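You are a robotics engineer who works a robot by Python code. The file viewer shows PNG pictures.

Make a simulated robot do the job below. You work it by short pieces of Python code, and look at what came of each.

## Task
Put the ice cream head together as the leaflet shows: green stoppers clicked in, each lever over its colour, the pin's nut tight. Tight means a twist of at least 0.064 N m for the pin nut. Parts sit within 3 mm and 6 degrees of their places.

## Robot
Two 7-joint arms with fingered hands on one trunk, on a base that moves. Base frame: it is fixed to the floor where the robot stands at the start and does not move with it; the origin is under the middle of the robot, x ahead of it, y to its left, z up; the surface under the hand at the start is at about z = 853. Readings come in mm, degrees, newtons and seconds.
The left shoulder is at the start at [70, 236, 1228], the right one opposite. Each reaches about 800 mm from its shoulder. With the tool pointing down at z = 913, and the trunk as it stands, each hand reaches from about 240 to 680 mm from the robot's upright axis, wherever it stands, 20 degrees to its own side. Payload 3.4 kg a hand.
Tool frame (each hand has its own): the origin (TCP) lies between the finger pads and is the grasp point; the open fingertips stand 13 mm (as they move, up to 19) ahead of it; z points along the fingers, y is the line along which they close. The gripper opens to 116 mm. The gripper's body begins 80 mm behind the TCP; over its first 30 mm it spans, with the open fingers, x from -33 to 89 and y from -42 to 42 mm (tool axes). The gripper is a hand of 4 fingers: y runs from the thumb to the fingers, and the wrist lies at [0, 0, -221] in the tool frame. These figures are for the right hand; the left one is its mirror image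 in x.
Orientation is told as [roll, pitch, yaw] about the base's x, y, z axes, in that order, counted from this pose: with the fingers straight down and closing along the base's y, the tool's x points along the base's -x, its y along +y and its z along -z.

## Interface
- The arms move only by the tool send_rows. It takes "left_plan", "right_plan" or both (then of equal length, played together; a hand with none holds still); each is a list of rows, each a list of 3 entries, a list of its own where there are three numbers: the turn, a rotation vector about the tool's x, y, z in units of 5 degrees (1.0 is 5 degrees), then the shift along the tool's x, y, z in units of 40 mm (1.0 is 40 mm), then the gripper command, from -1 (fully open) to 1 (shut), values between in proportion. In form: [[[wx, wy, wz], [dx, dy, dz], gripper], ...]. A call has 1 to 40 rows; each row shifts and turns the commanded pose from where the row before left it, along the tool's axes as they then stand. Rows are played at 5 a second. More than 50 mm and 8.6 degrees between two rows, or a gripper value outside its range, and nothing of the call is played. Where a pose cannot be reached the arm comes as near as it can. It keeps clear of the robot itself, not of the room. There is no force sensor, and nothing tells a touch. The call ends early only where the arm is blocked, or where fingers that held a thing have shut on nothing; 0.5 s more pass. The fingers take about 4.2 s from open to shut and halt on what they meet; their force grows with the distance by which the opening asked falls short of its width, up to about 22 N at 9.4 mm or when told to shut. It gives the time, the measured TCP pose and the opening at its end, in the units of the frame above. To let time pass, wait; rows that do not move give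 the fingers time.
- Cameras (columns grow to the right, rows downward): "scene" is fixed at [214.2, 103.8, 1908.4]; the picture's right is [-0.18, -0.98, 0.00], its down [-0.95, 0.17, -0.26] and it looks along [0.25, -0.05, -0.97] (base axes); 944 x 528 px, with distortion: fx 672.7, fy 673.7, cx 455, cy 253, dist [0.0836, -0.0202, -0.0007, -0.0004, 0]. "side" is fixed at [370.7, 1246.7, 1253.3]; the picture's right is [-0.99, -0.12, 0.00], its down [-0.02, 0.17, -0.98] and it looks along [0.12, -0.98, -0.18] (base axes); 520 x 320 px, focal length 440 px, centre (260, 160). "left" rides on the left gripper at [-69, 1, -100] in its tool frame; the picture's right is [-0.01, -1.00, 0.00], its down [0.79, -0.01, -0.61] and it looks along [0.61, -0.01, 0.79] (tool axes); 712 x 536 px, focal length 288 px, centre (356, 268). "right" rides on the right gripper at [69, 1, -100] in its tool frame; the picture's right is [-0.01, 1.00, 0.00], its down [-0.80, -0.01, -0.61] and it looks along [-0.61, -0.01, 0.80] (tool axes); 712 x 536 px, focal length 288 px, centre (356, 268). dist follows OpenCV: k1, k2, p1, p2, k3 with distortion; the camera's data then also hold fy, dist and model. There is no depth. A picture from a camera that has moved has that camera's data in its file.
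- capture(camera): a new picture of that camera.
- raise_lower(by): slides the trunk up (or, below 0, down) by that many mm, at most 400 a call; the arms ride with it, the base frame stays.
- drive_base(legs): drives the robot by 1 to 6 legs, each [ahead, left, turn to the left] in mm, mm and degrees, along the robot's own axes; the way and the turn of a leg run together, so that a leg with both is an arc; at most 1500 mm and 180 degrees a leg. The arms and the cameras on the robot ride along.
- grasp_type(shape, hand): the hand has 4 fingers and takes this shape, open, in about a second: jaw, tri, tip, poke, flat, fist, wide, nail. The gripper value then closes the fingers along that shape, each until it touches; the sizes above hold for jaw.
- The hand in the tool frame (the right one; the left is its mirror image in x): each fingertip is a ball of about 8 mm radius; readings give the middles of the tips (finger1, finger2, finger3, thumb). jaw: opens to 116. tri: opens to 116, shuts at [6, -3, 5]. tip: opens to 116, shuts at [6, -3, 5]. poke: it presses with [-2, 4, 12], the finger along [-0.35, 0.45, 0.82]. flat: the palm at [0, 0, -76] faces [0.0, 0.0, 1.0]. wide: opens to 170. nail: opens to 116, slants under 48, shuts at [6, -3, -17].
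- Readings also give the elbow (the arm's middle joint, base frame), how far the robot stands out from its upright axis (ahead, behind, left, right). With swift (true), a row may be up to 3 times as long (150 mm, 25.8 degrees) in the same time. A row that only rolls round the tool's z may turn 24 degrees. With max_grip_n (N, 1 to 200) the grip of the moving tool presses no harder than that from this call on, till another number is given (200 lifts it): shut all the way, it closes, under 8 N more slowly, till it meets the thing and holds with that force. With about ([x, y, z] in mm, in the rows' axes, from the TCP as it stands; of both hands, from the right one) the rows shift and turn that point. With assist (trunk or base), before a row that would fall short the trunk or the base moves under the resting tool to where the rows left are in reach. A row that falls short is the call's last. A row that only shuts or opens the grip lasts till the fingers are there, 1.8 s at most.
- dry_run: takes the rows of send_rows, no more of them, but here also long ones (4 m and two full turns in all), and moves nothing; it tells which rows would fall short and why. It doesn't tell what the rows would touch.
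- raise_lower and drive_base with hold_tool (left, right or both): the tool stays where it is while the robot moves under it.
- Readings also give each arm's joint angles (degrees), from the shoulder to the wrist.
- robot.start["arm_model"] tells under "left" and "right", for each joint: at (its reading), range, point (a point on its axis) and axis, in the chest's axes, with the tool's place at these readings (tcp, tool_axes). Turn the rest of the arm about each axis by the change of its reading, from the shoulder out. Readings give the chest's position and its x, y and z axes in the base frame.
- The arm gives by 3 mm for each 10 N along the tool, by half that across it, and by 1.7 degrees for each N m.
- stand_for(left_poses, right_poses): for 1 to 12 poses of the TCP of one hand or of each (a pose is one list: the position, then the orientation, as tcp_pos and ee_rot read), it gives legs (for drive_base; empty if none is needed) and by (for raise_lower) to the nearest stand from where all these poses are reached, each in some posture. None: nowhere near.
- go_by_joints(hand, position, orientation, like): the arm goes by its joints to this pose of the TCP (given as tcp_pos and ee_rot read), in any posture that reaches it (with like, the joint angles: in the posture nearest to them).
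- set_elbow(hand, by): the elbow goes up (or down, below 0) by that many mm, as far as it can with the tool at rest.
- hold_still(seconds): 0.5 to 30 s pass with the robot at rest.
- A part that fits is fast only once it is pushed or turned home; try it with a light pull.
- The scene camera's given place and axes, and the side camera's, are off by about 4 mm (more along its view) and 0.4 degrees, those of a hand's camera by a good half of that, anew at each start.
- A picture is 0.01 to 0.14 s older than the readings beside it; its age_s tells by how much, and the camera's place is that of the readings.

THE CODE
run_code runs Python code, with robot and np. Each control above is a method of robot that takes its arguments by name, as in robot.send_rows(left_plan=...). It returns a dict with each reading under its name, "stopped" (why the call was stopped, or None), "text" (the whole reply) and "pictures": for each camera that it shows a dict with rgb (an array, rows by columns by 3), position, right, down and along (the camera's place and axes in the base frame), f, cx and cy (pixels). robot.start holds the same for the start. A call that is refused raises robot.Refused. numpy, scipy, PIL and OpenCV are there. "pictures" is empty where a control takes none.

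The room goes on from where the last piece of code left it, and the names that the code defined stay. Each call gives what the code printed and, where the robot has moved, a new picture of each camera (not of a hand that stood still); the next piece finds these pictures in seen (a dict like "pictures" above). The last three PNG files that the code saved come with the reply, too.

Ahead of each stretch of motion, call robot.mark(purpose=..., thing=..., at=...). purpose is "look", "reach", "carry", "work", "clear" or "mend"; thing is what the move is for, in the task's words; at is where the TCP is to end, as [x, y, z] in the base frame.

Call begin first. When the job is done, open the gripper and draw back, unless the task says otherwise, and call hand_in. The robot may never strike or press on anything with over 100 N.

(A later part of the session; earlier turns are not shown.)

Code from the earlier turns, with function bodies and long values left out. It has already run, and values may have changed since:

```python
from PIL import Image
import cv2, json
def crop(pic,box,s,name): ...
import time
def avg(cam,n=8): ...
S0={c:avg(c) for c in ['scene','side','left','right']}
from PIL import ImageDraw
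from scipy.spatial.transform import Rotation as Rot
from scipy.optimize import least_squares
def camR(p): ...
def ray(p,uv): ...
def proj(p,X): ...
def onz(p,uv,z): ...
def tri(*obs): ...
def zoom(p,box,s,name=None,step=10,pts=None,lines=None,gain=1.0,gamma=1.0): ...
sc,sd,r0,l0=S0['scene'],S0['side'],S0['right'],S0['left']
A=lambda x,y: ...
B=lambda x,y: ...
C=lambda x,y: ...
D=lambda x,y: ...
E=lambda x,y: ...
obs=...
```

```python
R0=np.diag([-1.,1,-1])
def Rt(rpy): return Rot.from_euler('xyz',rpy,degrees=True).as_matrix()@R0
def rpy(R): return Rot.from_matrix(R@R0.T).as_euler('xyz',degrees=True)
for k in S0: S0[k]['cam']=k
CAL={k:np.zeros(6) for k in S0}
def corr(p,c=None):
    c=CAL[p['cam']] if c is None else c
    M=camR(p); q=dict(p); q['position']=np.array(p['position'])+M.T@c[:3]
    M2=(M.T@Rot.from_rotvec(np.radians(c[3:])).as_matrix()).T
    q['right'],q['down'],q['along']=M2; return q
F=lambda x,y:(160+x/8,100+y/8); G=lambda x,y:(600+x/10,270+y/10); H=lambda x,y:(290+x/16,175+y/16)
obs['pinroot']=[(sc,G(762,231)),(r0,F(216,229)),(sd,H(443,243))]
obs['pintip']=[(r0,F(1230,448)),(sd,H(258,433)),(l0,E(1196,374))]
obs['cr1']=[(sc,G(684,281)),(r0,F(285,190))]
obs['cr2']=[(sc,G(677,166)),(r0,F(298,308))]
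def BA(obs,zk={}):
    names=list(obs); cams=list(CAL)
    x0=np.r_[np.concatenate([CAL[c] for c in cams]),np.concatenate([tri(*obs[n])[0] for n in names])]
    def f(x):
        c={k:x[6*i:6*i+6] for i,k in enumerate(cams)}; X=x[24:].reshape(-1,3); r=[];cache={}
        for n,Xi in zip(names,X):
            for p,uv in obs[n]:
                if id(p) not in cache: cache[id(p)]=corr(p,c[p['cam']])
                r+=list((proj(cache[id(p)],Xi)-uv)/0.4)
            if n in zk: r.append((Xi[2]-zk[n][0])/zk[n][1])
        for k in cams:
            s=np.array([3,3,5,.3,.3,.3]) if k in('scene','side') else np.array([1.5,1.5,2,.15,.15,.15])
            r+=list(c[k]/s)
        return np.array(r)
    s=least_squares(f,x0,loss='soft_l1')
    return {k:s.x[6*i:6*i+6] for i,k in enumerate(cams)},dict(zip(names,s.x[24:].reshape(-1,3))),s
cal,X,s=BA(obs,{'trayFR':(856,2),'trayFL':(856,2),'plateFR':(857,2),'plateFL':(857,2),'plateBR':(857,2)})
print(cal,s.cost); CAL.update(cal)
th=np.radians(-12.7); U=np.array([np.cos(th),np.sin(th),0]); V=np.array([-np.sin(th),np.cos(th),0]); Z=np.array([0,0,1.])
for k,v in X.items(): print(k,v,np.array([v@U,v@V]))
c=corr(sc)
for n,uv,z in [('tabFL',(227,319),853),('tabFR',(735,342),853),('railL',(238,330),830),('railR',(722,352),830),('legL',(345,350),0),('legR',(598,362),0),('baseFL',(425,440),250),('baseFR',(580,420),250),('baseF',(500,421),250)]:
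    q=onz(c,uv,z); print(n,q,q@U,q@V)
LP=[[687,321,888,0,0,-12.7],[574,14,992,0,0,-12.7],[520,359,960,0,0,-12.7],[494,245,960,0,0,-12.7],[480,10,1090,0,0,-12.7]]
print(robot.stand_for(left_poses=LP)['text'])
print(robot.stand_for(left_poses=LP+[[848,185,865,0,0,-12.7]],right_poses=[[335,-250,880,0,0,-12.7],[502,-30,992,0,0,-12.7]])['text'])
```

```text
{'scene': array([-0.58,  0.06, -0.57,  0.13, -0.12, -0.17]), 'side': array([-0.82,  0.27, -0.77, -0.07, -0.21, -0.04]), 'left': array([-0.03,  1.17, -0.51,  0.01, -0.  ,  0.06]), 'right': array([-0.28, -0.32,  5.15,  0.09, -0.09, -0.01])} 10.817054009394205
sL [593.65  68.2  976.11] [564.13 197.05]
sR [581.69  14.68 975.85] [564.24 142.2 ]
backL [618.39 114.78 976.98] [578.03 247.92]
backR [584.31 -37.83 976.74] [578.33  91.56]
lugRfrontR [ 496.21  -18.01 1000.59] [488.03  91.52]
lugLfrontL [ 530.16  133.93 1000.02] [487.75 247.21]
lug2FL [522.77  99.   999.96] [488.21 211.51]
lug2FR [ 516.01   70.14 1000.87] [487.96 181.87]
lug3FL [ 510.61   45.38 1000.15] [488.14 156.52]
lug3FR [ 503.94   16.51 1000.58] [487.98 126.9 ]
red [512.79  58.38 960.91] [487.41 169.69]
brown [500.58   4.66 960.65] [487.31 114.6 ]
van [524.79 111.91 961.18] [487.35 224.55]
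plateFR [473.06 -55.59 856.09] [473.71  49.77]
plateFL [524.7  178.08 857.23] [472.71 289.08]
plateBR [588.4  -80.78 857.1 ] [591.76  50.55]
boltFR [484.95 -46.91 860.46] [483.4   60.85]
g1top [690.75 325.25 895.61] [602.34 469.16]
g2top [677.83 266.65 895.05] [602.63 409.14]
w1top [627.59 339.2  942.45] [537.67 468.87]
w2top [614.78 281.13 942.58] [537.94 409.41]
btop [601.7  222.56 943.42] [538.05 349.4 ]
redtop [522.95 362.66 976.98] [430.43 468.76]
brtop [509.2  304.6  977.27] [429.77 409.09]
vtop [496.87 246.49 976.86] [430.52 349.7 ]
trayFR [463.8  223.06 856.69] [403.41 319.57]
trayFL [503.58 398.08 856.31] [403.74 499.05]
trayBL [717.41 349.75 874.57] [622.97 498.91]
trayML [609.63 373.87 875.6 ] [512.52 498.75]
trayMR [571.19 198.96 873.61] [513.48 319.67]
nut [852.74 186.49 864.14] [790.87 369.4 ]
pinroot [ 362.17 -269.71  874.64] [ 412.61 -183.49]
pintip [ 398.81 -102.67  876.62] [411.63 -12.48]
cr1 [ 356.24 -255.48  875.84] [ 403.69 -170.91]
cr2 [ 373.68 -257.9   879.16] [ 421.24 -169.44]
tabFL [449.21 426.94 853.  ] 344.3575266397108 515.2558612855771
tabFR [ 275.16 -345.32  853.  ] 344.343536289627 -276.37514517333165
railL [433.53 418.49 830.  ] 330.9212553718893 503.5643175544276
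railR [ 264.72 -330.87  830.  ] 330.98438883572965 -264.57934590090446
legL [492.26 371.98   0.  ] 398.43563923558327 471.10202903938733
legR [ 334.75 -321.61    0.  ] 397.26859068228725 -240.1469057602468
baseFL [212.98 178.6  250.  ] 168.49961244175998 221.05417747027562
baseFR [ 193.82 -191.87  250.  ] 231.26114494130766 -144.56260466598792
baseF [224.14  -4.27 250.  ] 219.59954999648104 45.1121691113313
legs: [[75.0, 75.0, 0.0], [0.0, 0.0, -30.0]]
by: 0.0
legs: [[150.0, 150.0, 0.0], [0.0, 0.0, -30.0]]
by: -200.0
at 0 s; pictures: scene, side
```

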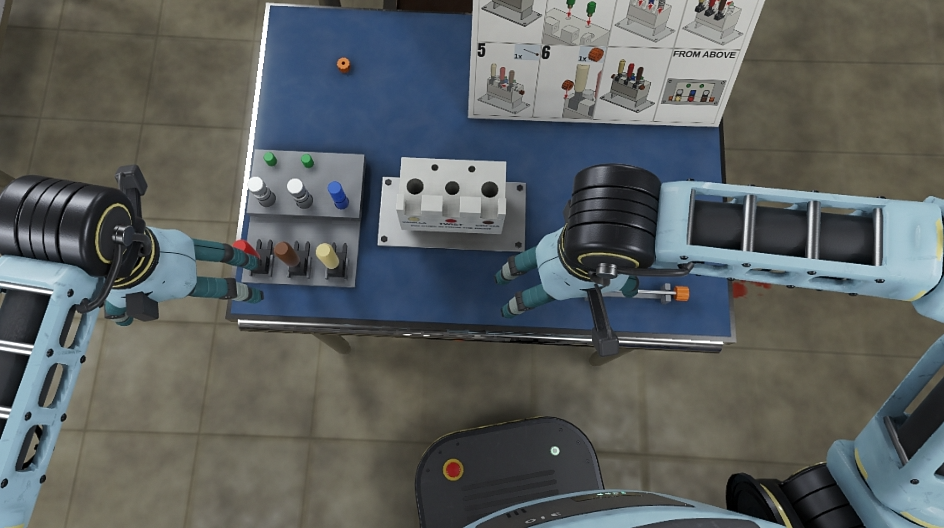

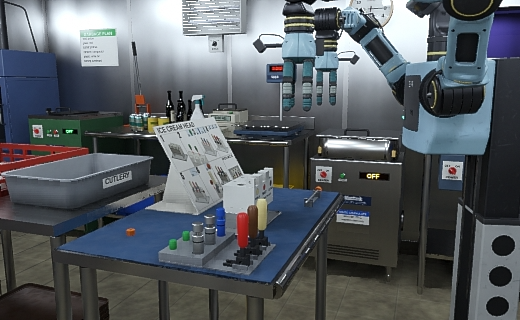

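```python
W=lambda u,v,z: U*u+V*v+Z*z
T=lambda p: np.array([np.dot(p,U),np.dot(p,V),p[2]])
robot.mark(purpose="reach",thing="green stopper",at=list(W(602.5,409.2,892)))
r=robot.drive_base(legs=[[116,138,-12.7]]); print(r['text'])
ST=r
```

```text
clock: 1.7
left_tcp_pos: [598.4, 383.5, 1211.6]
left_ee_rot: [0.0, -0.1, -12.3]
left_finger_gap: 115.9
left_shape: jaw
left_fingertips: [[-18.7, 65.8, 5.4], [18.9, 66.1, 5.2], [19.3, -65.7, 4.7], [-19.1, -65.7, 4.8]]
left_joint angles: [-4.5, 131.5, 16.7, 101.8, -47.5, 90.1, -70.2]
left_elbow: [329.7, 527.6, 1410.8]
right_tcp_pos: [453.4, 10.0, 1202.5]
right_ee_rot: [0.1, -0.2, -12.2]
right_finger_gap: 115.9
right_shape: jaw
right_fingertips: [[19.1, 65.5, 5.3], [-19.3, 66.3, 5.1], [-18.4, -66.0, 4.1], [18.8, -65.5, 5.1]]
right_joint angles: [146.1, 24.2, -111.0, 107.9, -40.4, 83.0, 160.6]
right_elbow: [277.7, -238.5, 1437.3]
trunk travel left (down, up): [-735.0, 205.0]
robot x, y, heading: [126.8, 122.2, -12.4]
stands out: [500.0, 263.0, 509.0, 390.0]
chest position: [128.3, 124.9, 1228.2]
chest axes: [[0.9772, -0.2121, 0.0004], [0.2121, 0.9772, 0.0011], [-0.0006, -0.001, 1.0]]
at 2 s; pictures: scene, right, left, side
```

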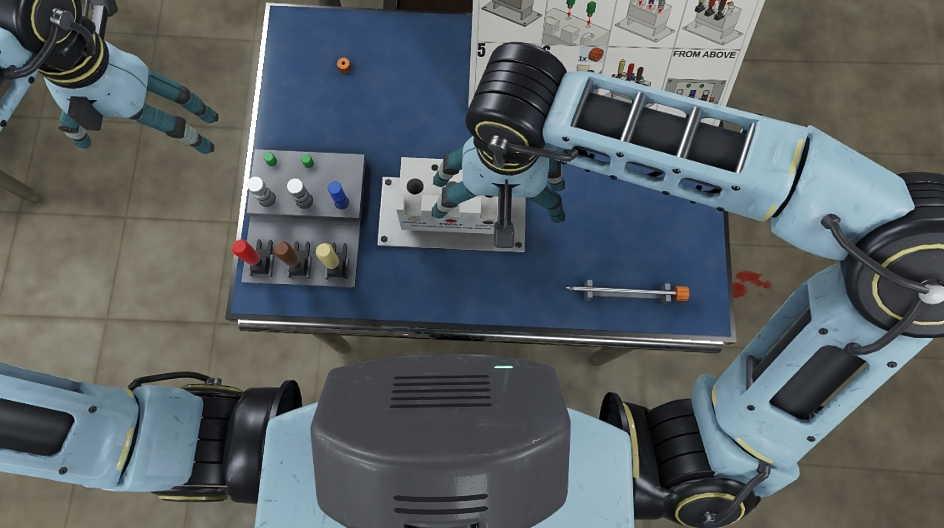

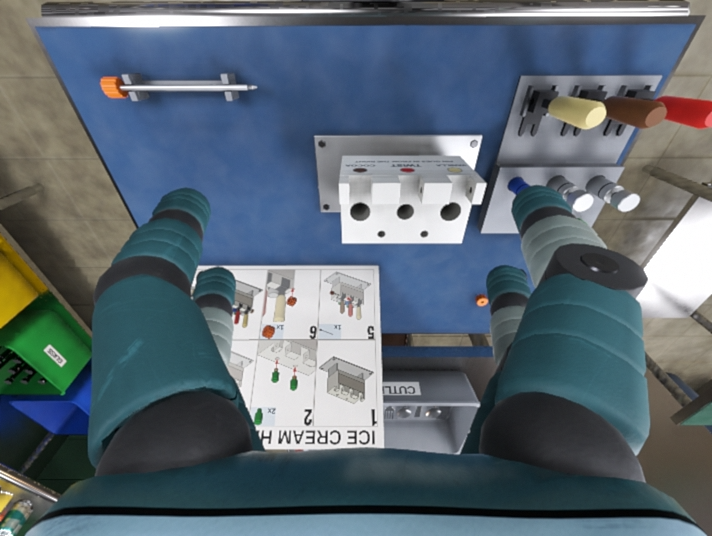

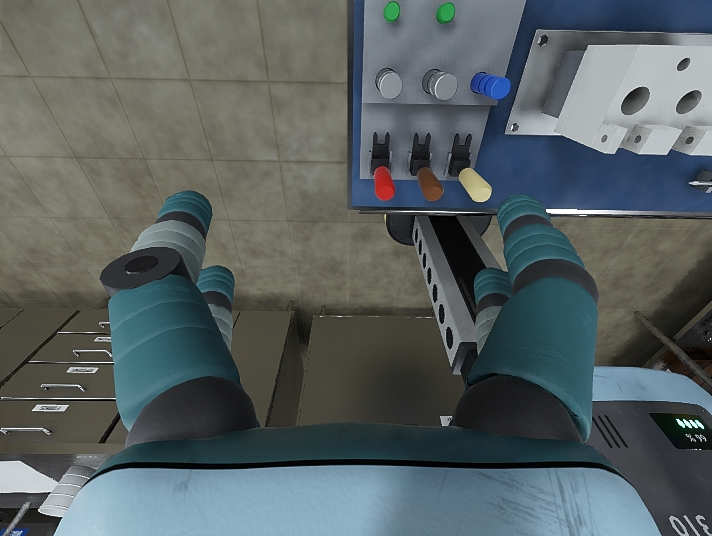

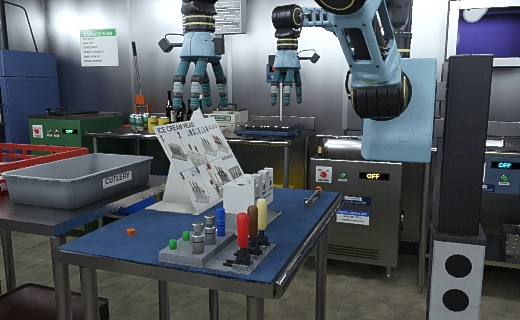

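```python
def snap(cam,n=6):
    p=avg(cam,n); p['cam']=cam
    if cam in('left','right'):
        p['tcp']=np.array(ST[cam+'_tcp_pos']); p['R']=Rt(ST[cam+'_ee_rot']); p['tips']=np.array(ST[cam+'_fingertips'])
    return p
S1={c:snap(c) for c in ['scene','side','left','right']}
l1,r1,sc1=S1['left'],S1['right'],S1['scene']
pts=np.array(list(X.values()))
zoom(corr(l1),(490,15,712,175),6,'a.png',pts=pts)
zoom(corr(l1),(350,0,530,215),6,'b.png',pts=pts,gamma=0.7)
zoom(corr(r1),(305,125,500,255),7,'c.png',pts=pts)
```

```text
at 2 s; pictures: a.png, b.png, c.png
```

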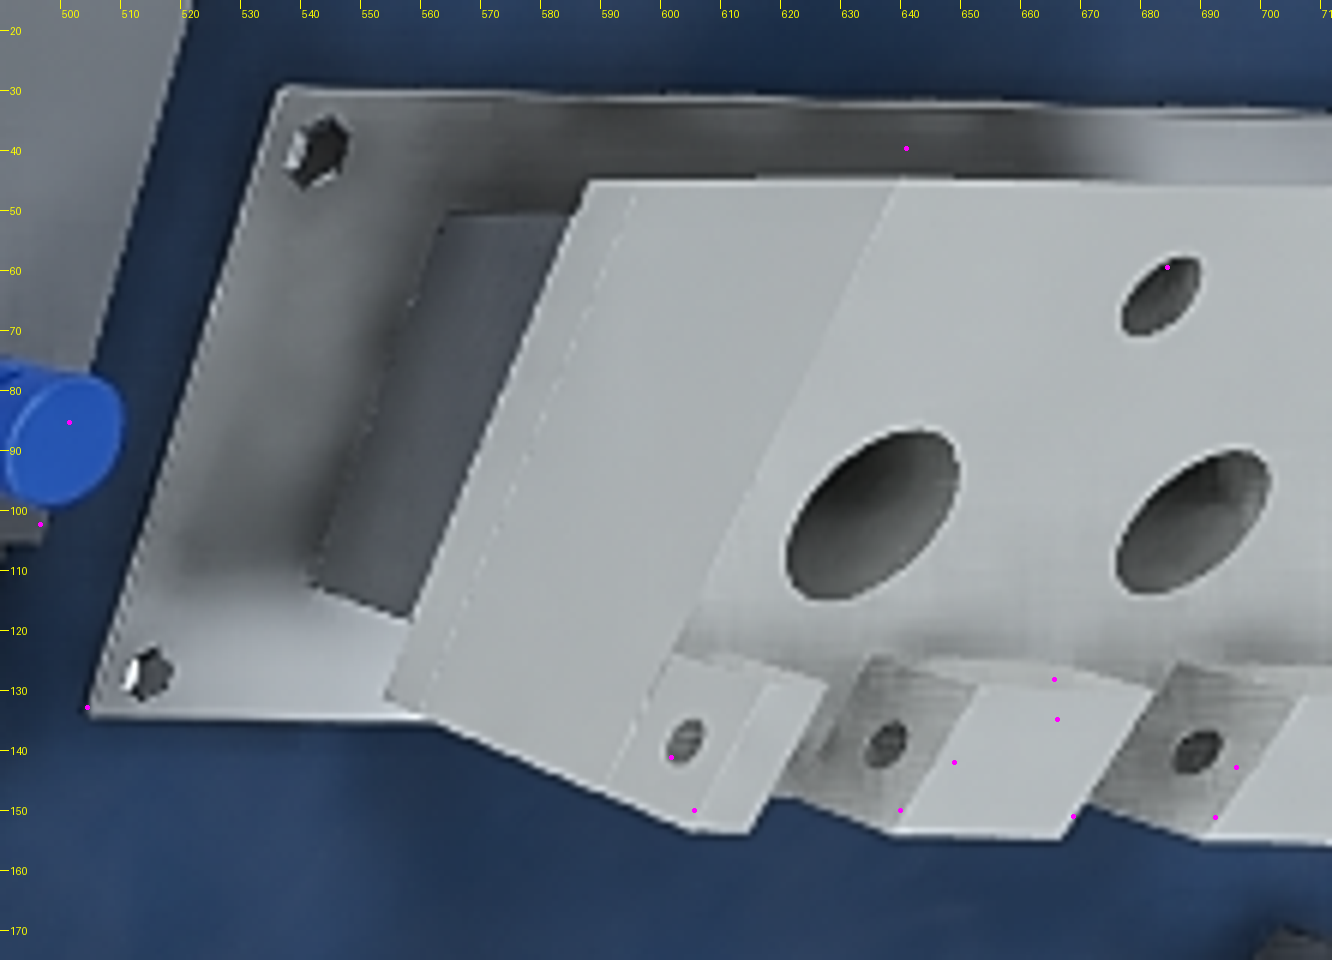

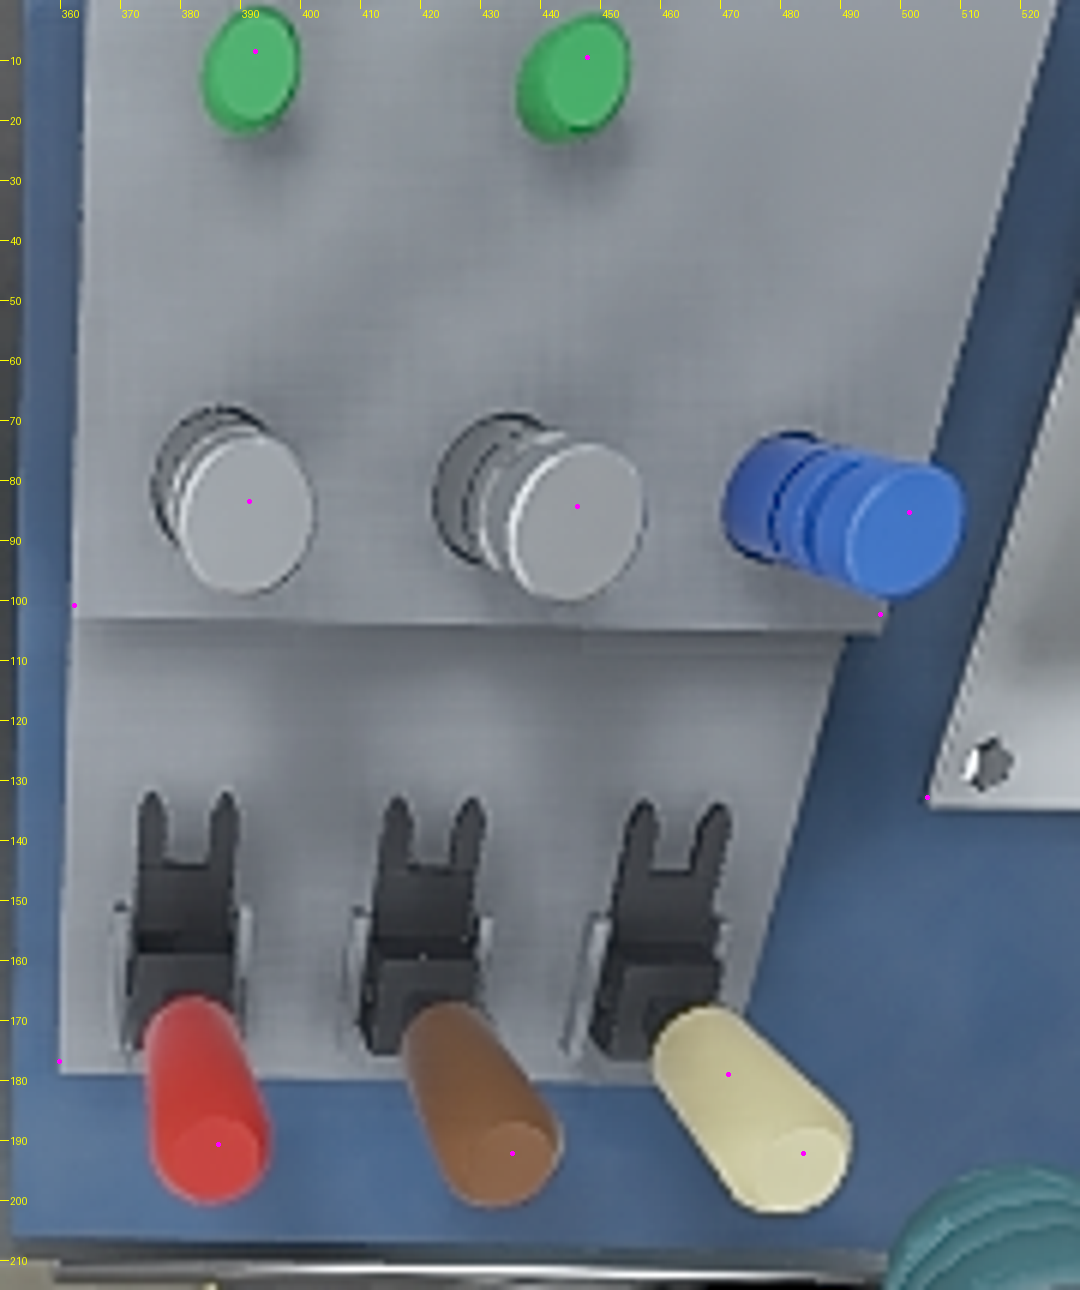

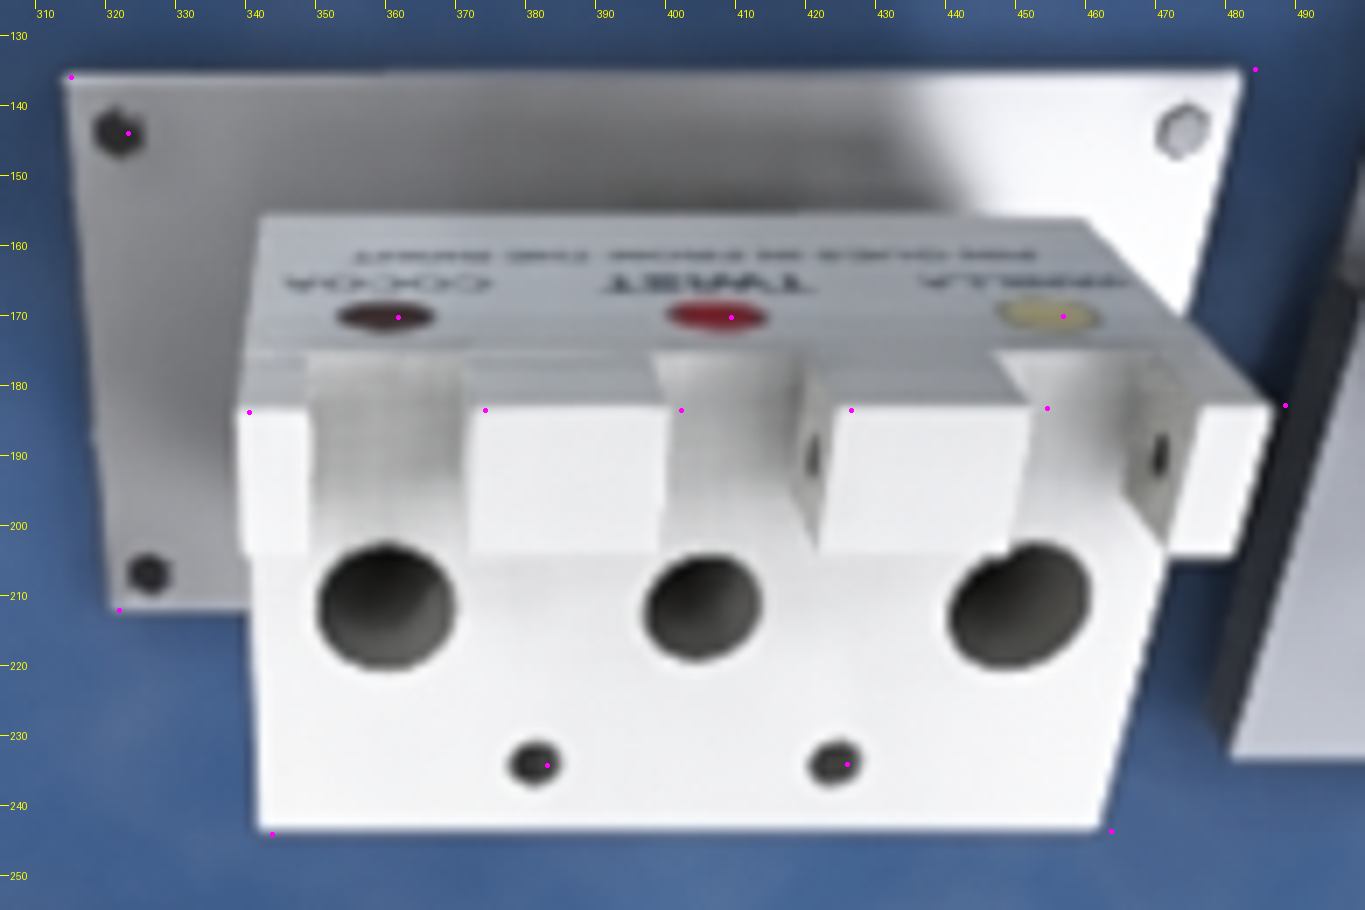

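```python
A=lambda x,y:(490+x/6,15+y/6); B=lambda x,y:(350+x/6,y/6); C=lambda x,y:(305+x/7,125+y/7); A0=lambda x,y:(370+x/8,145+y/8)
add={'sL':[(l1,A(1161,296)),(r1,C(835,762))],'sR':[(r1,C(535,763))],'backL':[(l1,A(902,179)),(r1,C(1100,829))],'backR':[(r1,C(258,830))],
'lugRfrontR':[(r1,C(237,409))],'lugLfrontL':[(l1,A(692,833)),(r1,C(1273,405))],'lug2FL':[(l1,A(893,836)),(r1,C(1031,405))],'lug2FR':[(l1,A(1060,840)),(r1,C(836,406))],
'lug3FL':[(l1,A(1203,842)),(r1,C(670,405))],'lug3FR':[(r1,C(472,406))],'red':[(r1,C(717,316))],'brown':[(r1,C(385,316))],'van':[(r1,C(1048,315))],
'plateFR':[(r1,C(63,73))],'plateFL':[(r1,C(1243,70)),(l1,A(88,716))],'plateBR':[(r1,C(109,610))],'boltFR':[(r1,C(119,132))],
'g1top':[(l1,B(253,65))],'g2top':[(l1,B(583,74))],'w1top':[(l1,B(247,514))],'w2top':[(l1,B(575,521))],'btop':[(l1,B(904,528))],
'redtop':[(l1,B(215,1156))],'brtop':[(l1,B(508,1163))],'vtop':[(l1,B(798,1167))],'trayFL':[(l1,B(60,1074))],'trayML':[(l1,B(73,617))],'trayMR':[(l1,B(880,634))],
'bL':[(sc,A0(361,331)),(l1,A(872,514)),(r1,C(1019,606))],'bM':[(sc,A0(659,344)),(l1,A(1192,522)),(r1,C(703,607))],'bR':[(sc,A0(958,356)),(r1,C(386,606))],
'ph2':[(l1,A(886,745))],
}
add.pop('ph2')
for k,v in add.items(): obs[k]=obs.get(k,[])+v
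def BA(obs,zk={}):
    names=list(obs); cams=list(CAL)
    pics=[]
    for n in names:
        for p,_ in obs[n]:
            if p['cam'] in('left','right') and not any(p is q for q in pics): pics.append(p)
    npi=len(pics); idx={id(p):i for i,p in enumerate(pics)}
    x0=np.r_[np.concatenate([CAL[c] for c in cams]),np.zeros(6*npi),np.concatenate([tri(*obs[n])[0] for n in names])]
    def f(x):
        c={k:x[6*i:6*i+6] for i,k in enumerate(cams)}; e=x[24:24+6*npi].reshape(-1,6); X=x[24+6*npi:].reshape(-1,3); r=[];cache={}
        for n,Xi in zip(names,X):
            for p,uv in obs[n]:
                if id(p) not in cache: cache[id(p)]=corr(p,c[p['cam']]+(e[idx[id(p)]] if id(p) in idx else 0))
                r+=list((proj(cache[id(p)],Xi)-uv)/0.35)
            if n in zk: r.append((Xi[2]-zk[n][0])/zk[n][1])
        for k in cams:
            s=np.array([3,3,5,.3,.3,.3]) if k in('scene','side') else np.array([1.5,1.5,3,.15,.15,.15])
            r+=list(c[k]/s)
        r+=list((e/np.array([.4,.4,.4,.1,.1,.1])).ravel())
        return np.array(r)
    s=least_squares(f,x0,loss='soft_l1',max_nfev=15)
    print(s.x[24:24+6*npi].reshape(-1,6))
    return {k:s.x[6*i:6*i+6] for i,k in enumerate(cams)},dict(zip(names,s.x[24+6*npi:].reshape(-1,3))),s
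t=time.time()
cal,X,s=BA(obs,{'trayFR':(856,2),'plateFL':(857,2)})
print(cal,s.cost,time.time()-t); CAL.update(cal)
for k,v in X.items(): print(k,T(v))

CMD={h:[np.array(ST[h+'_tcp_pos'],float),Rt(ST[h+'_ee_rot']),-1.0] for h in('left','right')}
def gv(gap): return float(np.clip(1-2*gap/116,-1,1))
def mkrows(start,poses):
    p,R=start[0],start[1]; rows=[]
    for q,Q,g in poses:
        rows.append([list(map(float,np.degrees(Rot.from_matrix(R.T@Q).as_rotvec())/5)),list(map(float,R.T@(q-p)/40)),float(g)]); p,R=q,Q
    return rows
def seg(a,b,step=40,rs=7,n=None):
    w=Rot.from_matrix(a[1].T@b[1]).as_rotvec()
    if n is None: n=max(1,int(np.ceil(max(np.linalg.norm(b[0]-a[0])/step,np.degrees(np.linalg.norm(w))/rs)-1e-9)))
    return [(a[0]+(b[0]-a[0])*i/n,a[1]@Rot.from_rotvec(w*i/n).as_matrix(),b[2]) for i in range(1,n+1)]
RD=Rt([0,0,-12.7]); RP=Rt([0,0,77.3])
tl=[(602,409,960),(602,409,890),(564,142,1030),(564,142,990),(602,469,890),(538,469,935),(538,114,1080),(538,114,1010),(430,469,960),(430,350,960),(430,350,1100),(470,114,1090),(500,114,1090)]
print(robot.dry_run(left_plan=mkrows(CMD['left'],[(W(*t),RD,0) for t in tl]))['text'])
print(robot.dry_run(right_plan=mkrows(CMD['right'],[(W(*t),RP,0) for t in [(412,-170,1100),(412,-170,880),(500,-90,1000),(500,60,1000)]]))['text'])
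```

```text
[[ 0.1   0.04 -0.68  0.04 -0.12  0.01]
 [ 0.37 -0.23  0.24  0.06  0.14 -0.05]
 [ 0.05 -0.05 -0.33  0.01  0.09 -0.03]
 [ 0.13  0.07  0.16 -0.13 -0.06  0.02]]
{'scene': array([-0.6 ,  0.13, -0.66,  0.02, -0.05, -0.11]), 'side': array([-0.8 ,  0.35, -0.73,  0.01, -0.06, -0.09]), 'left': array([ 0.66,  0.9 ,  0.09, -0.08,  0.08, -0.04]), 'right': array([-0.04, -0.32,  3.75,  0.16, -0.03, -0.03])} 112.99013445261187 5.440555095672607
sL [561.57 196.08 978.13]
sR [556.95 139.97 986.71]
backL [575.23 246.75 978.83]
backR [570.64  90.2  987.52]
lugRfrontR [ 484.74   90.58 1004.2 ]
lugLfrontL [ 485.36  245.74 1001.74]
lug2FL [ 485.77  210.53 1001.9 ]
lug2FR [ 485.77  181.19 1002.05]
lug3FL [ 485.8   155.8  1001.69]
lug3FR [ 482.33  125.13 1010.62]
red [484.38 168.17 964.4 ]
brown [484.22 113.36 964.06]
van [484.38 222.77 964.69]
plateFR [472.8   48.53 853.64]
plateFL [471.13 288.25 858.8 ]
plateBR [583.65  50.09 871.15]
boltFR [482.7   59.8  858.62]
g1top [600.17 467.19 896.34]
g2top [600.25 407.33 895.63]
w1top [535.71 467.06 943.03]
w2top [535.84 407.64 943.08]
btop [535.82 347.69 943.6 ]
redtop [428.33 467.14 977.39]
brtop [427.87 407.54 977.49]
vtop [428.62 348.66 977.27]
trayFR [401.63 318.13 857.33]
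trayFL [401.88 497.56 857.46]
trayBL [620.7  494.69 875.38]
trayML [510.35 496.8  876.44]
trayMR [510.55 317.56 874.54]
nut [786.28 366.8  868.16]
pinroot [ 409.11 -184.15  877.19]
pintip [409.76 -12.29 877.92]
cr1 [ 401.42 -172.    877.04]
cr2 [ 418.23 -169.64  882.97]
bL [531.15 223.07 976.35]
bM [531.19 168.06 976.13]
bR [525.12 113.07 990.32]
left hand would fall short: row 3, 4, 5, 7, 8, 9, 12, 13 (row 3: joint 1, 2 at its end (1 is at the shoulder); short by 293.0 mm and 0.0 degrees; the last pose is in reach with the trunk moved by 150.0 mm; with assist the robot looks for a place from which the rows are in reach)
left fingertips at the last pose, as now bent (base frame): [[548.0, 63.0, 1085.0], [511.0, 71.0, 1085.0], [482.0, -58.0, 1085.0], [519.0, -66.0, 1085.0]]
every row is in reach
right fingertips at the last pose, as now bent (base frame): [[434.0, -54.0, 995.0], [442.0, -17.0, 995.0], [571.0, -46.0, 994.0], [563.0, -83.0, 994.0]]
at 2 s; pictures: scene, side
```

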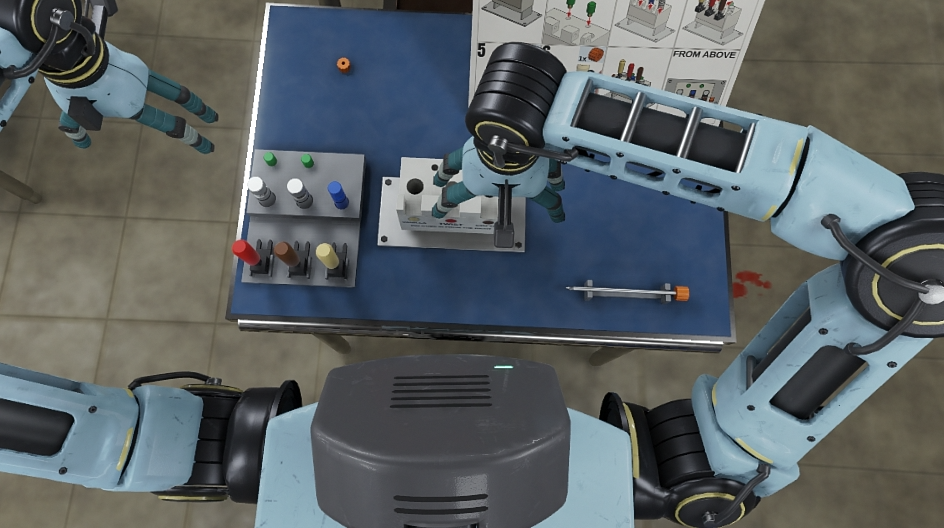

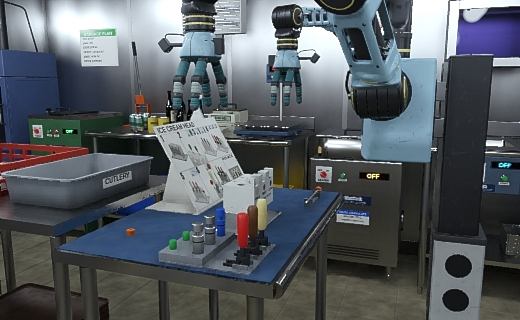

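```python
_ls=least_squares
def BA2(obs,zk):
    global least_squares
    least_squares=lambda f,x0,**k:_ls(f,x0,method='lm')
    try: return BA(obs,zk)
    finally: least_squares=_ls
cal,X,s=BA2(obs,{'trayFR':(856,2),'plateFL':(857,2)})
print(cal,s.cost); CAL.update(cal)
for k,v in X.items(): print(k,T(v))
AM=robot.start['arm_model']
def fk(h,q,chest=None):
    m=AM[h]; R=np.eye(3); t=np.zeros(3); pts=[]
    for i in range(7):
        p=np.array(m['point'][i]); a=np.array(m['axis'][i]); Ri=Rot.from_rotvec(a/np.linalg.norm(a)*np.radians(q[i]-m['at'][i])).as_matrix()
        pts.append(R@p+t); t=R@(p-Ri@p)+t; R=R@Ri
    c,Cx=(np.array(ST['chest position']),np.array(ST['chest axes']).T) if chest is None else chest
    return c+Cx@(R@np.array(m['tcp'])+t),Cx@R@np.array(m['tool_axes']).T,c+Cx@pts[3]
def ik(h,p,R,q0,chest=None,w=0.02):
    rg=np.array(AM[h]['range']); mid=rg.mean(1); hw=(rg[:,1]-rg[:,0])/2
    def f(q):
        a,b,e=fk(h,q,chest); return np.r_[a-p,np.degrees(Rot.from_matrix(R.T@b).as_rotvec())*3,w*(q-q0),0.7*((q-mid)/hw)**3]
    s=_ls(f,np.clip(q0,rg[:,0]+1,rg[:,1]-1),bounds=(rg[:,0],rg[:,1])); return s.x,np.linalg.norm(s.fun[:6]),T(fk(h,s.x,chest)[2])
print(fk('left',ST['left_joint angles']))
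for q0 in ([90,45,90,80,-60,80,-70],[70,50,70,80,-70,80,-70]):
  for t in tl:
    print(t,*ik('left',W(*t),RD,np.array(q0,float)))
```

```text
[[-0.17 -0.1   0.19  0.03 -0.12 -0.  ]
 [ 0.15 -0.3  -0.14  0.08  0.04 -0.09]
 [ 0.27  0.05 -0.11  0.    0.07 -0.  ]
 [-0.1   0.32  0.13 -0.11 -0.04  0.06]]
{'scene': array([-0.08,  1.35, -0.37,  0.15, -0.15, -0.12]), 'side': array([-0.88,  0.26, -1.46, -0.03, -0.16, -0.11]), 'left': array([ 0.62,  0.37, -0.6 , -0.07,  0.01, -0.06]), 'right': array([ 1.3 , -0.79,  4.41,  0.07, -0.1 , -0.  ])} 33.96222525175867
sL [562.63 196.79 976.93]
sR [562.85 142.11 976.54]
backL [576.42 247.61 977.81]
backR [576.51  91.36 977.83]
lugRfrontR [ 486.65   91.72 1001.47]
lugLfrontL [ 486.5   246.94 1001.41]
lug2FL [ 486.67  211.18 1000.8 ]
lug2FR [ 486.65  181.89 1001.  ]
lug3FL [ 486.65  156.67 1000.77]
lug3FR [ 486.41  126.96 1001.55]
red [486.26 169.51 961.69]
brown [486.09 114.56 961.57]
van [486.28 224.24 961.79]
plateFR [472.62  49.96 855.98]
plateFL [472.29 288.76 857.53]
plateBR [590.43  50.58 858.1 ]
boltFR [482.42  61.08 860.45]
g1top [601.53 469.21 895.89]
g2top [601.58 409.36 895.31]
w1top [536.94 468.78 942.72]
w2top [537.1  409.27 942.93]
btop [537.24 349.46 943.54]
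redtop [429.54 468.54 977.47]
brtop [429.12 408.91 977.48]
vtop [429.68 349.63 977.38]
trayFR [402.33 319.49 857.43]
trayFL [402.51 498.51 857.43]
trayBL [622.04 498.68 874.99]
trayML [511.48 498.54 876.19]
trayMR [511.83 319.39 875.  ]
nut [789.9  369.01 864.35]
pinroot [ 411.01 -182.66  876.28]
pintip [410.62 -12.12 877.12]
cr1 [ 402.1  -170.04  877.63]
cr2 [ 419.59 -168.59  880.95]
bL [531.9  224.17 976.83]
bM [531.84 169.44 976.85]
bR [532.83 114.58 973.78]
(array([ 595.69,  382.65, 1212.99]), array([[-0.98,  0.21,  0.  ],
       [ 0.21,  0.98,  0.  ],
       [-0.  ,  0.  , -1.  ]]), array([ 327.03,  525.77, 1414.1 ]))
(602, 409, 960) [ 121.02  -23.    147.     86.89   52.93   58.6  -127.41] 16.09076540552326 [ 397.27  294.69 1341.7 ]
(602, 409, 890) [ 111.23  -23.    147.     84.22   58.19   51.2  -129.15] 11.387737063766908 [ 413.07  294.9  1300.4 ]
(564, 142, 1030) [ 91.64 -23.   147.     2.    46.09 108.21 -66.58] 85.97359501730868 [ 422.68  295.15 1212.78]
(564, 142, 990) [ 86.86 -23.   147.     2.    44.15 103.91 -67.48] 85.29630362710792 [ 420.44  295.17 1191.27]
(602, 469, 890) [ 112.25  -16.54  147.     85.91   55.14   46.57 -134.15] 0.057383687803030915 [ 419.62  324.55 1308.24]
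(538, 469, 935) [ 124.8   -23.    147.    106.75   61.76   46.24 -145.87] 0.2859067727818725 [ 389.32  294.59 1356.83]
(538, 114, 1080) [ 97.04 -23.   147.     2.    54.02 114.04 -63.8 ] 105.3964615778504 [ 423.03  295.1  1237.2 ]
(538, 114, 1010) [ 88.21 -23.   147.     2.    50.51 107.16 -66.29] 106.80302086077178 [ 421.25  295.17 1197.32]
(430, 469, 960) [ 137.55  -23.    147.    131.54   69.57   44.11 -167.02] 12.187702289385548 [ 355.51  294.23 1403.38]
(430, 350, 960) [ 133.55  -23.    147.    129.91   76.8    62.5  -171.  ] 86.44298966263487 [ 367.22  294.35 1389.61]
(430, 350, 1100) [ 162.06  -23.    147.    128.89   49.43   72.53 -148.48] 86.17704905971803 [ 265.81  293.39 1467.07]
(470, 114, 1090) [ 95.57 -23.   147.     2.    58.71 115.   -62.54] 154.1725939804552 [ 423.16  295.12 1230.55]
(500, 114, 1090) [ 96.9  -23.   147.     2.    56.86 115.   -62.89] 131.057524434811 [ 423.05  295.1  1236.54]
(602, 409, 960) [  45.69   36.86  -35.35   92.24 -125.62  111.32  -58.96] 0.01880414373087558 [ 342.58  538.   1086.55]
(602, 409, 890) [  38.26   34.53  -35.11   88.22 -132.08  103.37  -62.49] 0.018432092018013716 [ 326.39  528.61 1059.84]
(564, 142, 1030) [  66.82    4.64  -57.18   83.43 -119.14  115.    -25.11] 0.02150981067747294 [ 422.15  385.84 1135.73]
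(564, 142, 990) [  60.77    4.46  -56.81   83.5  -125.23  112.77  -27.54] 0.021530716851087504 [ 410.95  385.04 1109.12]
(602, 469, 890) [  36.     39.64  -29.96   85.95 -130.63  102.02  -70.19] 0.017159458518385774 [ 311.73  550.48 1066.4 ]
(538, 469, 935) [  27.88   51.33  -24.82  106.85 -120.58  106.85  -60.5 ] 0.01843940703376159 [ 269.39  592.66 1082.35]
(538, 114, 1080) [  76.96    2.41  -61.87   83.78 -107.35  115.    -16.22] 0.022828124936704757 [ 433.94  374.   1180.83]
(538, 114, 1010) [  63.63    1.57  -59.44   85.65 -121.31  114.15  -20.54] 0.02203020016265237 [ 415.83  370.52 1120.8 ]
(430, 469, 960) [  -3.62   72.43   -1.13  133.12 -106.01   98.42  -48.9 ] 0.02045740908671947 [ 184.85  646.43 1144.74]
(430, 350, 960) [  27.71   50.29  -35.46  135.46 -116.16  113.01  -28.93] 0.030429353696647166 [ 270.02  586.43 1074.36]
(430, 350, 1100) [-22.69 128.61  38.91 132.9  -56.61  73.7  -31.96] 0.02141856735899986 [ 253.23  588.35 1391.38]
(470, 114, 1090) [ 78.51   5.91 -64.87  99.35 -98.16 115.    -1.36] 0.023833177452530867 [ 435.13  390.09 1186.77]
(500, 114, 1090) [  78.69    4.86  -63.96   92.73 -101.    115.     -7.63] 0.023370082607766837 [ 435.36  385.25 1188.03]
at 2 s; pictures: none, as the robot has not moved
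```

```python
for dz in (0,100):
  ch=(np.array(ST['chest position'])+Z*dz,np.array(ST['chest axes']).T)
  q0=[95,40,-85,85,-80,75,-30]
  for t in [(602,409,1000)]+tl:
    print(dz,t,*ik('left',W(*t),RD,np.array(q0,float),ch))
print(T(CMD['left'][0]),T(CMD['right'][0]))
```

```text
0 (602, 409, 1000) [ 93.31  51.8  -95.84  92.99 -87.95  86.68 -49.44] 0.0032482079858244346 [ 353.18  584.32 1237.91]
0 (602, 409, 960) [ 89.4   51.26 -97.59  92.23 -90.52  81.98 -49.45] 0.0031837801749920536 [ 355.09  582.62 1223.95]
0 (602, 409, 890) [  82.5    48.76 -100.5    88.21  -94.43   73.78  -49.96] 0.0033985026295981838 [ 361.03  574.25 1198.29]
0 (564, 142, 1030) [ 97.57  12.24 -95.4   83.42 -82.04  87.05 -19.84] 0.006878799327924348 [ 434.4   417.72 1263.  ]
0 (564, 142, 990) [ 93.45  12.08 -97.37  83.49 -85.7   83.72 -19.51] 0.006392719746521067 [ 436.27  417.09 1242.43]
0 (602, 469, 890) [ 81.9   55.11 -99.73  85.94 -93.44  73.42 -58.76] 0.004879273514137728 [ 338.92  595.17 1199.64]
0 (538, 469, 935) [ 85.64  68.66 -97.88 106.84 -94.86  79.09 -51.72] 0.007555365021022948 [ 286.78  630.94 1216.22]
0 (538, 114, 1080) [103.27   8.43 -92.69  83.78 -76.72  90.65 -15.34] 0.008262194172837628 [ 430.9   399.28 1291.35]
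0 (538, 114, 1010) [ 95.96   8.65 -96.39  85.65 -83.52  84.92 -14.09] 0.0070944124563796776 [ 436.77  400.62 1254.99]
0 (430, 469, 960) [ 83.75  88.79 -94.03 133.12 -96.98  82.62 -45.69] 0.016701213585375577 [ 195.13  658.61 1223.8 ]
0 (430, 350, 960) [ 88.03  65.37 -98.54 135.45 -97.8   83.3  -19.88] 0.016508564353461597 [ 301.04  623.43 1220.68]
0 (430, 350, 1100) [105.11  64.37 -85.92 132.89 -72.85  98.29 -20.44] 0.0109916263255974 [ 299.97  620.76 1269.25]
0 (470, 114, 1090) [106.65  11.85 -91.46  99.35 -73.46  89.22  -3.28] 0.007460547258541165 [ 425.3   415.58 1307.31]
0 (500, 114, 1090) [105.57  10.67 -91.83  92.72 -74.52  90.26  -8.61] 0.007263417093239876 [ 427.33  409.97 1302.32]
100 (602, 409, 1000) [  83.5    49.24 -100.11   88.99  -93.94   74.94  -49.83] 0.003355387077629402 [ 360.02  575.89 1302.12]
100 (602, 409, 960) [  79.47   47.09 -101.58   85.4   -95.76   70.31  -50.45] 0.003560842658235984 [ 364.29  568.4  1286.33]
100 (602, 409, 890) [  72.09   41.72 -103.39   76.06  -97.69   62.49  -52.68] 0.004673531392687048 [ 372.13  548.56 1254.95]
100 (564, 142, 1030) [  87.09   11.06 -100.23   81.43  -91.08   78.84  -19.75] 0.006375425728109805 [ 436.48  412.52 1310.62]
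100 (564, 142, 990) [  82.72    9.86 -101.99   78.57  -94.4    75.61  -20.47] 0.00677247834407029 [ 434.65  406.97 1288.94]
100 (602, 469, 890) [  71.31   47.52 -102.33   73.6   -95.38   61.59  -61.66] 0.006950388897343401 [ 354.64  570.   1258.13]
100 (538, 469, 935) [  76.07   62.71 -103.58   98.46 -100.78   65.52  -51.63] 0.007895595384701056 [ 305.75  617.03 1287.04]
100 (538, 114, 1080) [ 92.73   8.4  -97.97  85.38 -86.51  82.6  -13.91] 0.006984945927842131 [ 437.89  399.55 1338.73]
100 (538, 114, 1010) [  84.95    7.03 -101.47   82.24  -93.26   77.3   -14.41] 0.007373752587248103 [ 436.75  393.36 1299.71]
100 (430, 469, 960) [  74.14   82.28 -103.79  125.57 -109.79   67.72  -43.01] 0.017162042384884595 [ 221.28  653.31 1305.44]
100 (430, 350, 960) [  76.2    60.74 -106.3   127.73 -113.39   72.34  -18.85] 0.018466258448390303 [ 312.87  611.98 1284.3 ]
100 (430, 350, 1100) [ 92.9   66.01 -94.77 136.36 -90.55  87.61 -20.15] 0.01524394946127477 [ 298.72  624.84 1334.29]
100 (470, 114, 1090) [ 95.22  11.52 -97.85 101.57 -86.18  82.21  -1.04] 0.008640796154083936 [ 436.03  414.45 1350.63]
100 (500, 114, 1090) [ 94.63  10.59 -97.71  94.96 -85.87  82.69  -6.67] 0.007350538395545402 [ 436.67  410.   1347.95]
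[ 499.45  505.67 1211.6 ] [ 440.11  109.43 1202.5 ]
at 2 s; pictures: none, as the robot has not moved
```

```python
robot.mark(purpose="reach",thing="green stopper",at=list(W(601.6,409.3,892)))
ST=robot.grasp_type(shape='tri',hand='left'); print(ST['left_fingertips'],ST['left_finger_gap'])
ST=robot.go_by_joints(hand='left',position=list(map(float,W(596,412,1055))),orientation=[0,0,-12.7],like=[100,52,-96,93,-84,90,-49]); print(ST['text'])
CMD['left']=[W(596,412,1055),RD,-1.0]
print(T(ST['left_tcp_pos']))
```

```text
[[-18.7, 65.8, 5.4], [18.9, 66.1, 5.2], [19.3, -65.7, 4.7], [-19.1, -65.7, 4.8]] 115.9
clock: 6.3
left_tcp_pos: [672.7, 270.2, 1054.8]
left_ee_rot: [0.0, 0.0, -12.6]
left_finger_gap: 115.9
left_shape: tri
left_fingertips: [[-18.7, 65.8, 5.4], [18.9, 66.1, 5.2], [19.3, -65.7, 4.7], [-19.1, -65.7, 4.8]]
left_joint angles: [103.0, 53.2, -98.5, 95.7, -82.2, 91.0, -48.4]
left_elbow: [465.8, 501.2, 1265.9]
right_tcp_pos: [457.3, 13.2, 1202.6]
right_ee_rot: [-0.1, 0.1, -12.3]
right_finger_gap: 115.9
right_shape: jaw
right_fingertips: [[19.1, 65.5, 5.3], [-19.3, 66.3, 5.1], [-18.4, -66.0, 4.1], [18.8, -65.5, 5.1]]
right_joint angles: [145.9, 24.2, -110.9, 107.9, -40.5, 83.1, 160.8]
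right_elbow: [279.3, -237.3, 1436.0]
trunk travel left (down, up): [-735.0, 205.0]
robot x, y, heading: [126.9, 122.4, -12.4]
stands out: [596.0, 263.0, 507.0, 387.0]
chest position: [131.3, 127.4, 1229.2]
chest axes: [[0.9773, -0.212, -0.0026], [0.212, 0.9773, -0.0008], [0.0027, 0.0002, 1.0]]
[ 596.84  411.48 1054.8 ]
at 6 s; pictures: scene, right, left, side
```

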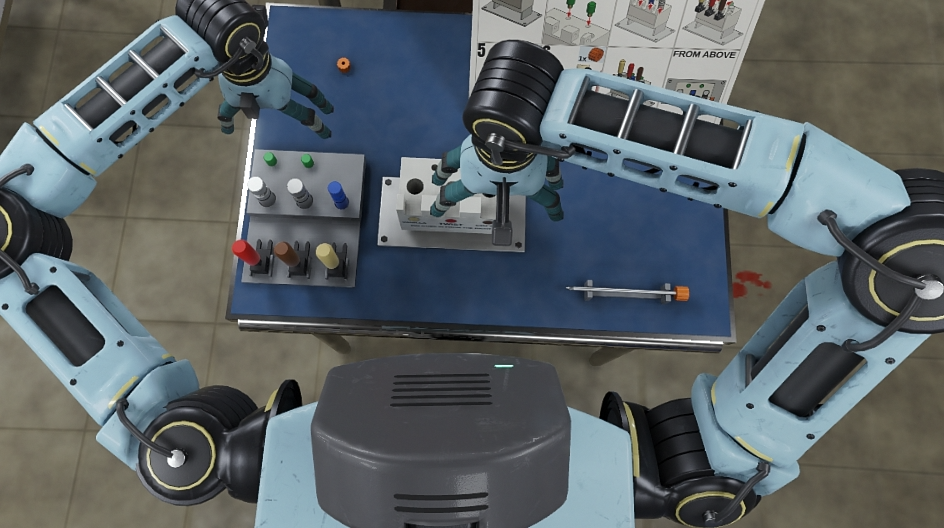

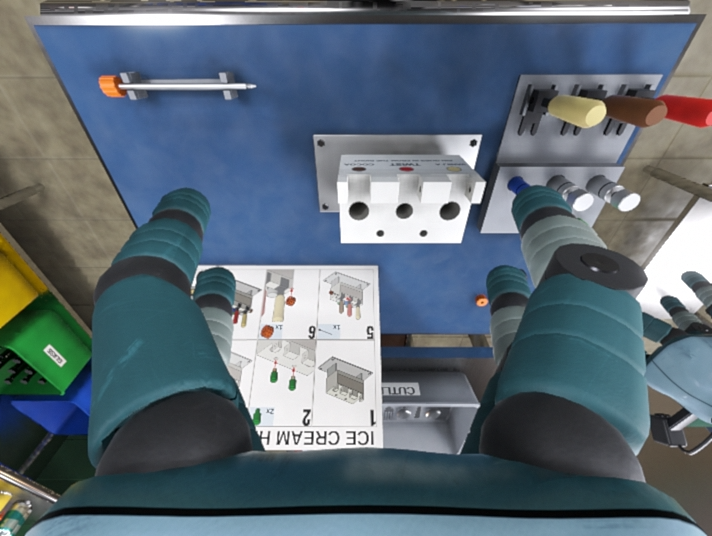

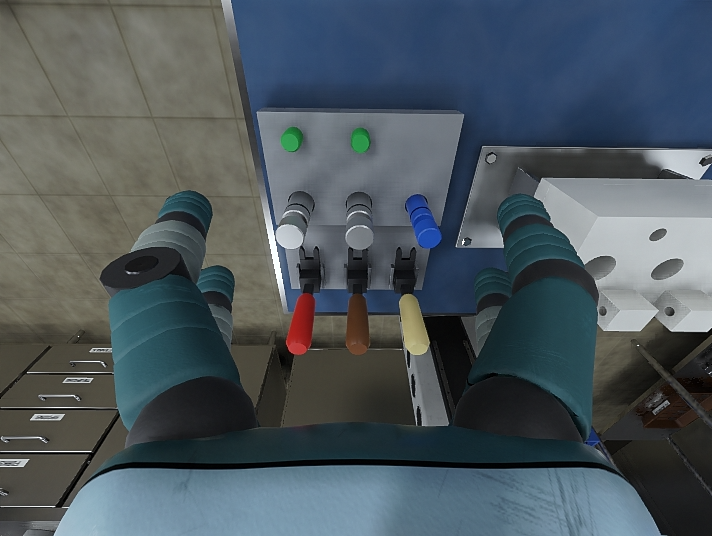

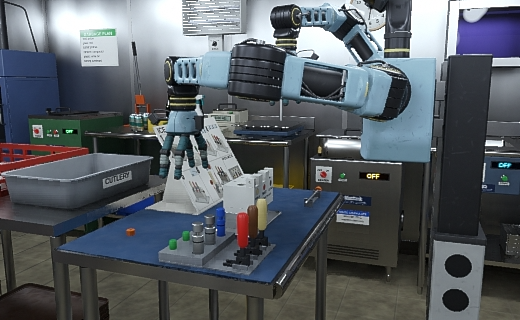

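```python
S2={c:snap(c) for c in ['scene','side','left','right']}
r2,l2=S2['right'],S2['left']
def blob(p,uv,rad,dark=True):
    x,y=int(uv[0]),int(uv[1]); g=p['rgb'][y-rad:y+rad+1,x-rad:x+rad+1].astype(float).mean(2)
    lo,hi=np.percentile(g,5),np.percentile(g,90); w=np.clip((hi-g)/(hi-lo)*2-0.5,0,1)
    yy,xx=np.mgrid[y-rad:y+rad+1,x-rad:x+rad+1]+.5; return np.array([(w*xx).sum(),(w*yy).sum()])/w.sum()
for p in (r1,r2):
    print(p['position'],p['along'],p['right'],p['tcp'],p['R'].T@(p['position']-p['tcp']))
    for k in('sL','sR'):
        q=proj(corr(p),X[k]); print(k,q,blob(p,q,7))
for p in (l1,l2):
    print(p['position'],p['along'],p['right'],p['tcp'],p['R'].T@(p['position']-p['tcp']))
    q=proj(corr(p),X['sL']); print(q,blob(p,q,13))
print(cv2.phaseCorrelate(sc1['rgb'][40:250,430:580].astype(float).mean(2)[:130,30:],S2['scene']['rgb'][40:250,430:580].astype(float).mean(2)[:130,30:]))
pts=np.array(list(X.values()))
zoom(corr(l2),(250,100,480,370),5,'a.png',pts=pts,gamma=.8)
zoom(corr(l2),(520,160,712,345),6,'b.png',pts=pts)
zoom(corr(r2),(505,70,712,150),7,'c.png',gamma=.6)
```

```text
[ 386.4   24.2 1299.7] [ 0.59 -0.13 -0.79] [0.22 0.97 0.  ] [ 453.4   10.  1202.5] [ 68.15  -0.11 -97.44]
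sL [424.94 233.89] [424.3  234.08]
sR [382.04 234.  ] [381.43 234.09]
[ 389.5   27.9 1300.3] [ 0.59 -0.14 -0.8 ] [ 0.22  0.97 -0.  ] [ 457.3   13.2 1202.6] [ 69.55  -0.25 -97.58]
sL [422.13 233.36] [423.54 233.41]
sR [379.14 233.43] [380.32 233.41]
[ 665.5  370.6 1311.5] [-0.59  0.12 -0.8 ] [-0.2  -0.98 -0.  ] [ 598.4  383.5 1211.6] [-68.48   1.69 -99.78]
[684.34  62.6 ] [683.59  64.51]
[ 739.4  257.6 1154.3] [-0.59  0.13 -0.8 ] [-0.21 -0.98  0.  ] [ 672.7  270.2 1054.8] [-67.84   2.25 -99.5 ]
[657.82 233.09] [658.01 234.87]
((-1.8197833389031288, -1.5149972183950808), 0.9566039819243268)
at 6 s; pictures: a.png, b.png, c.png
```

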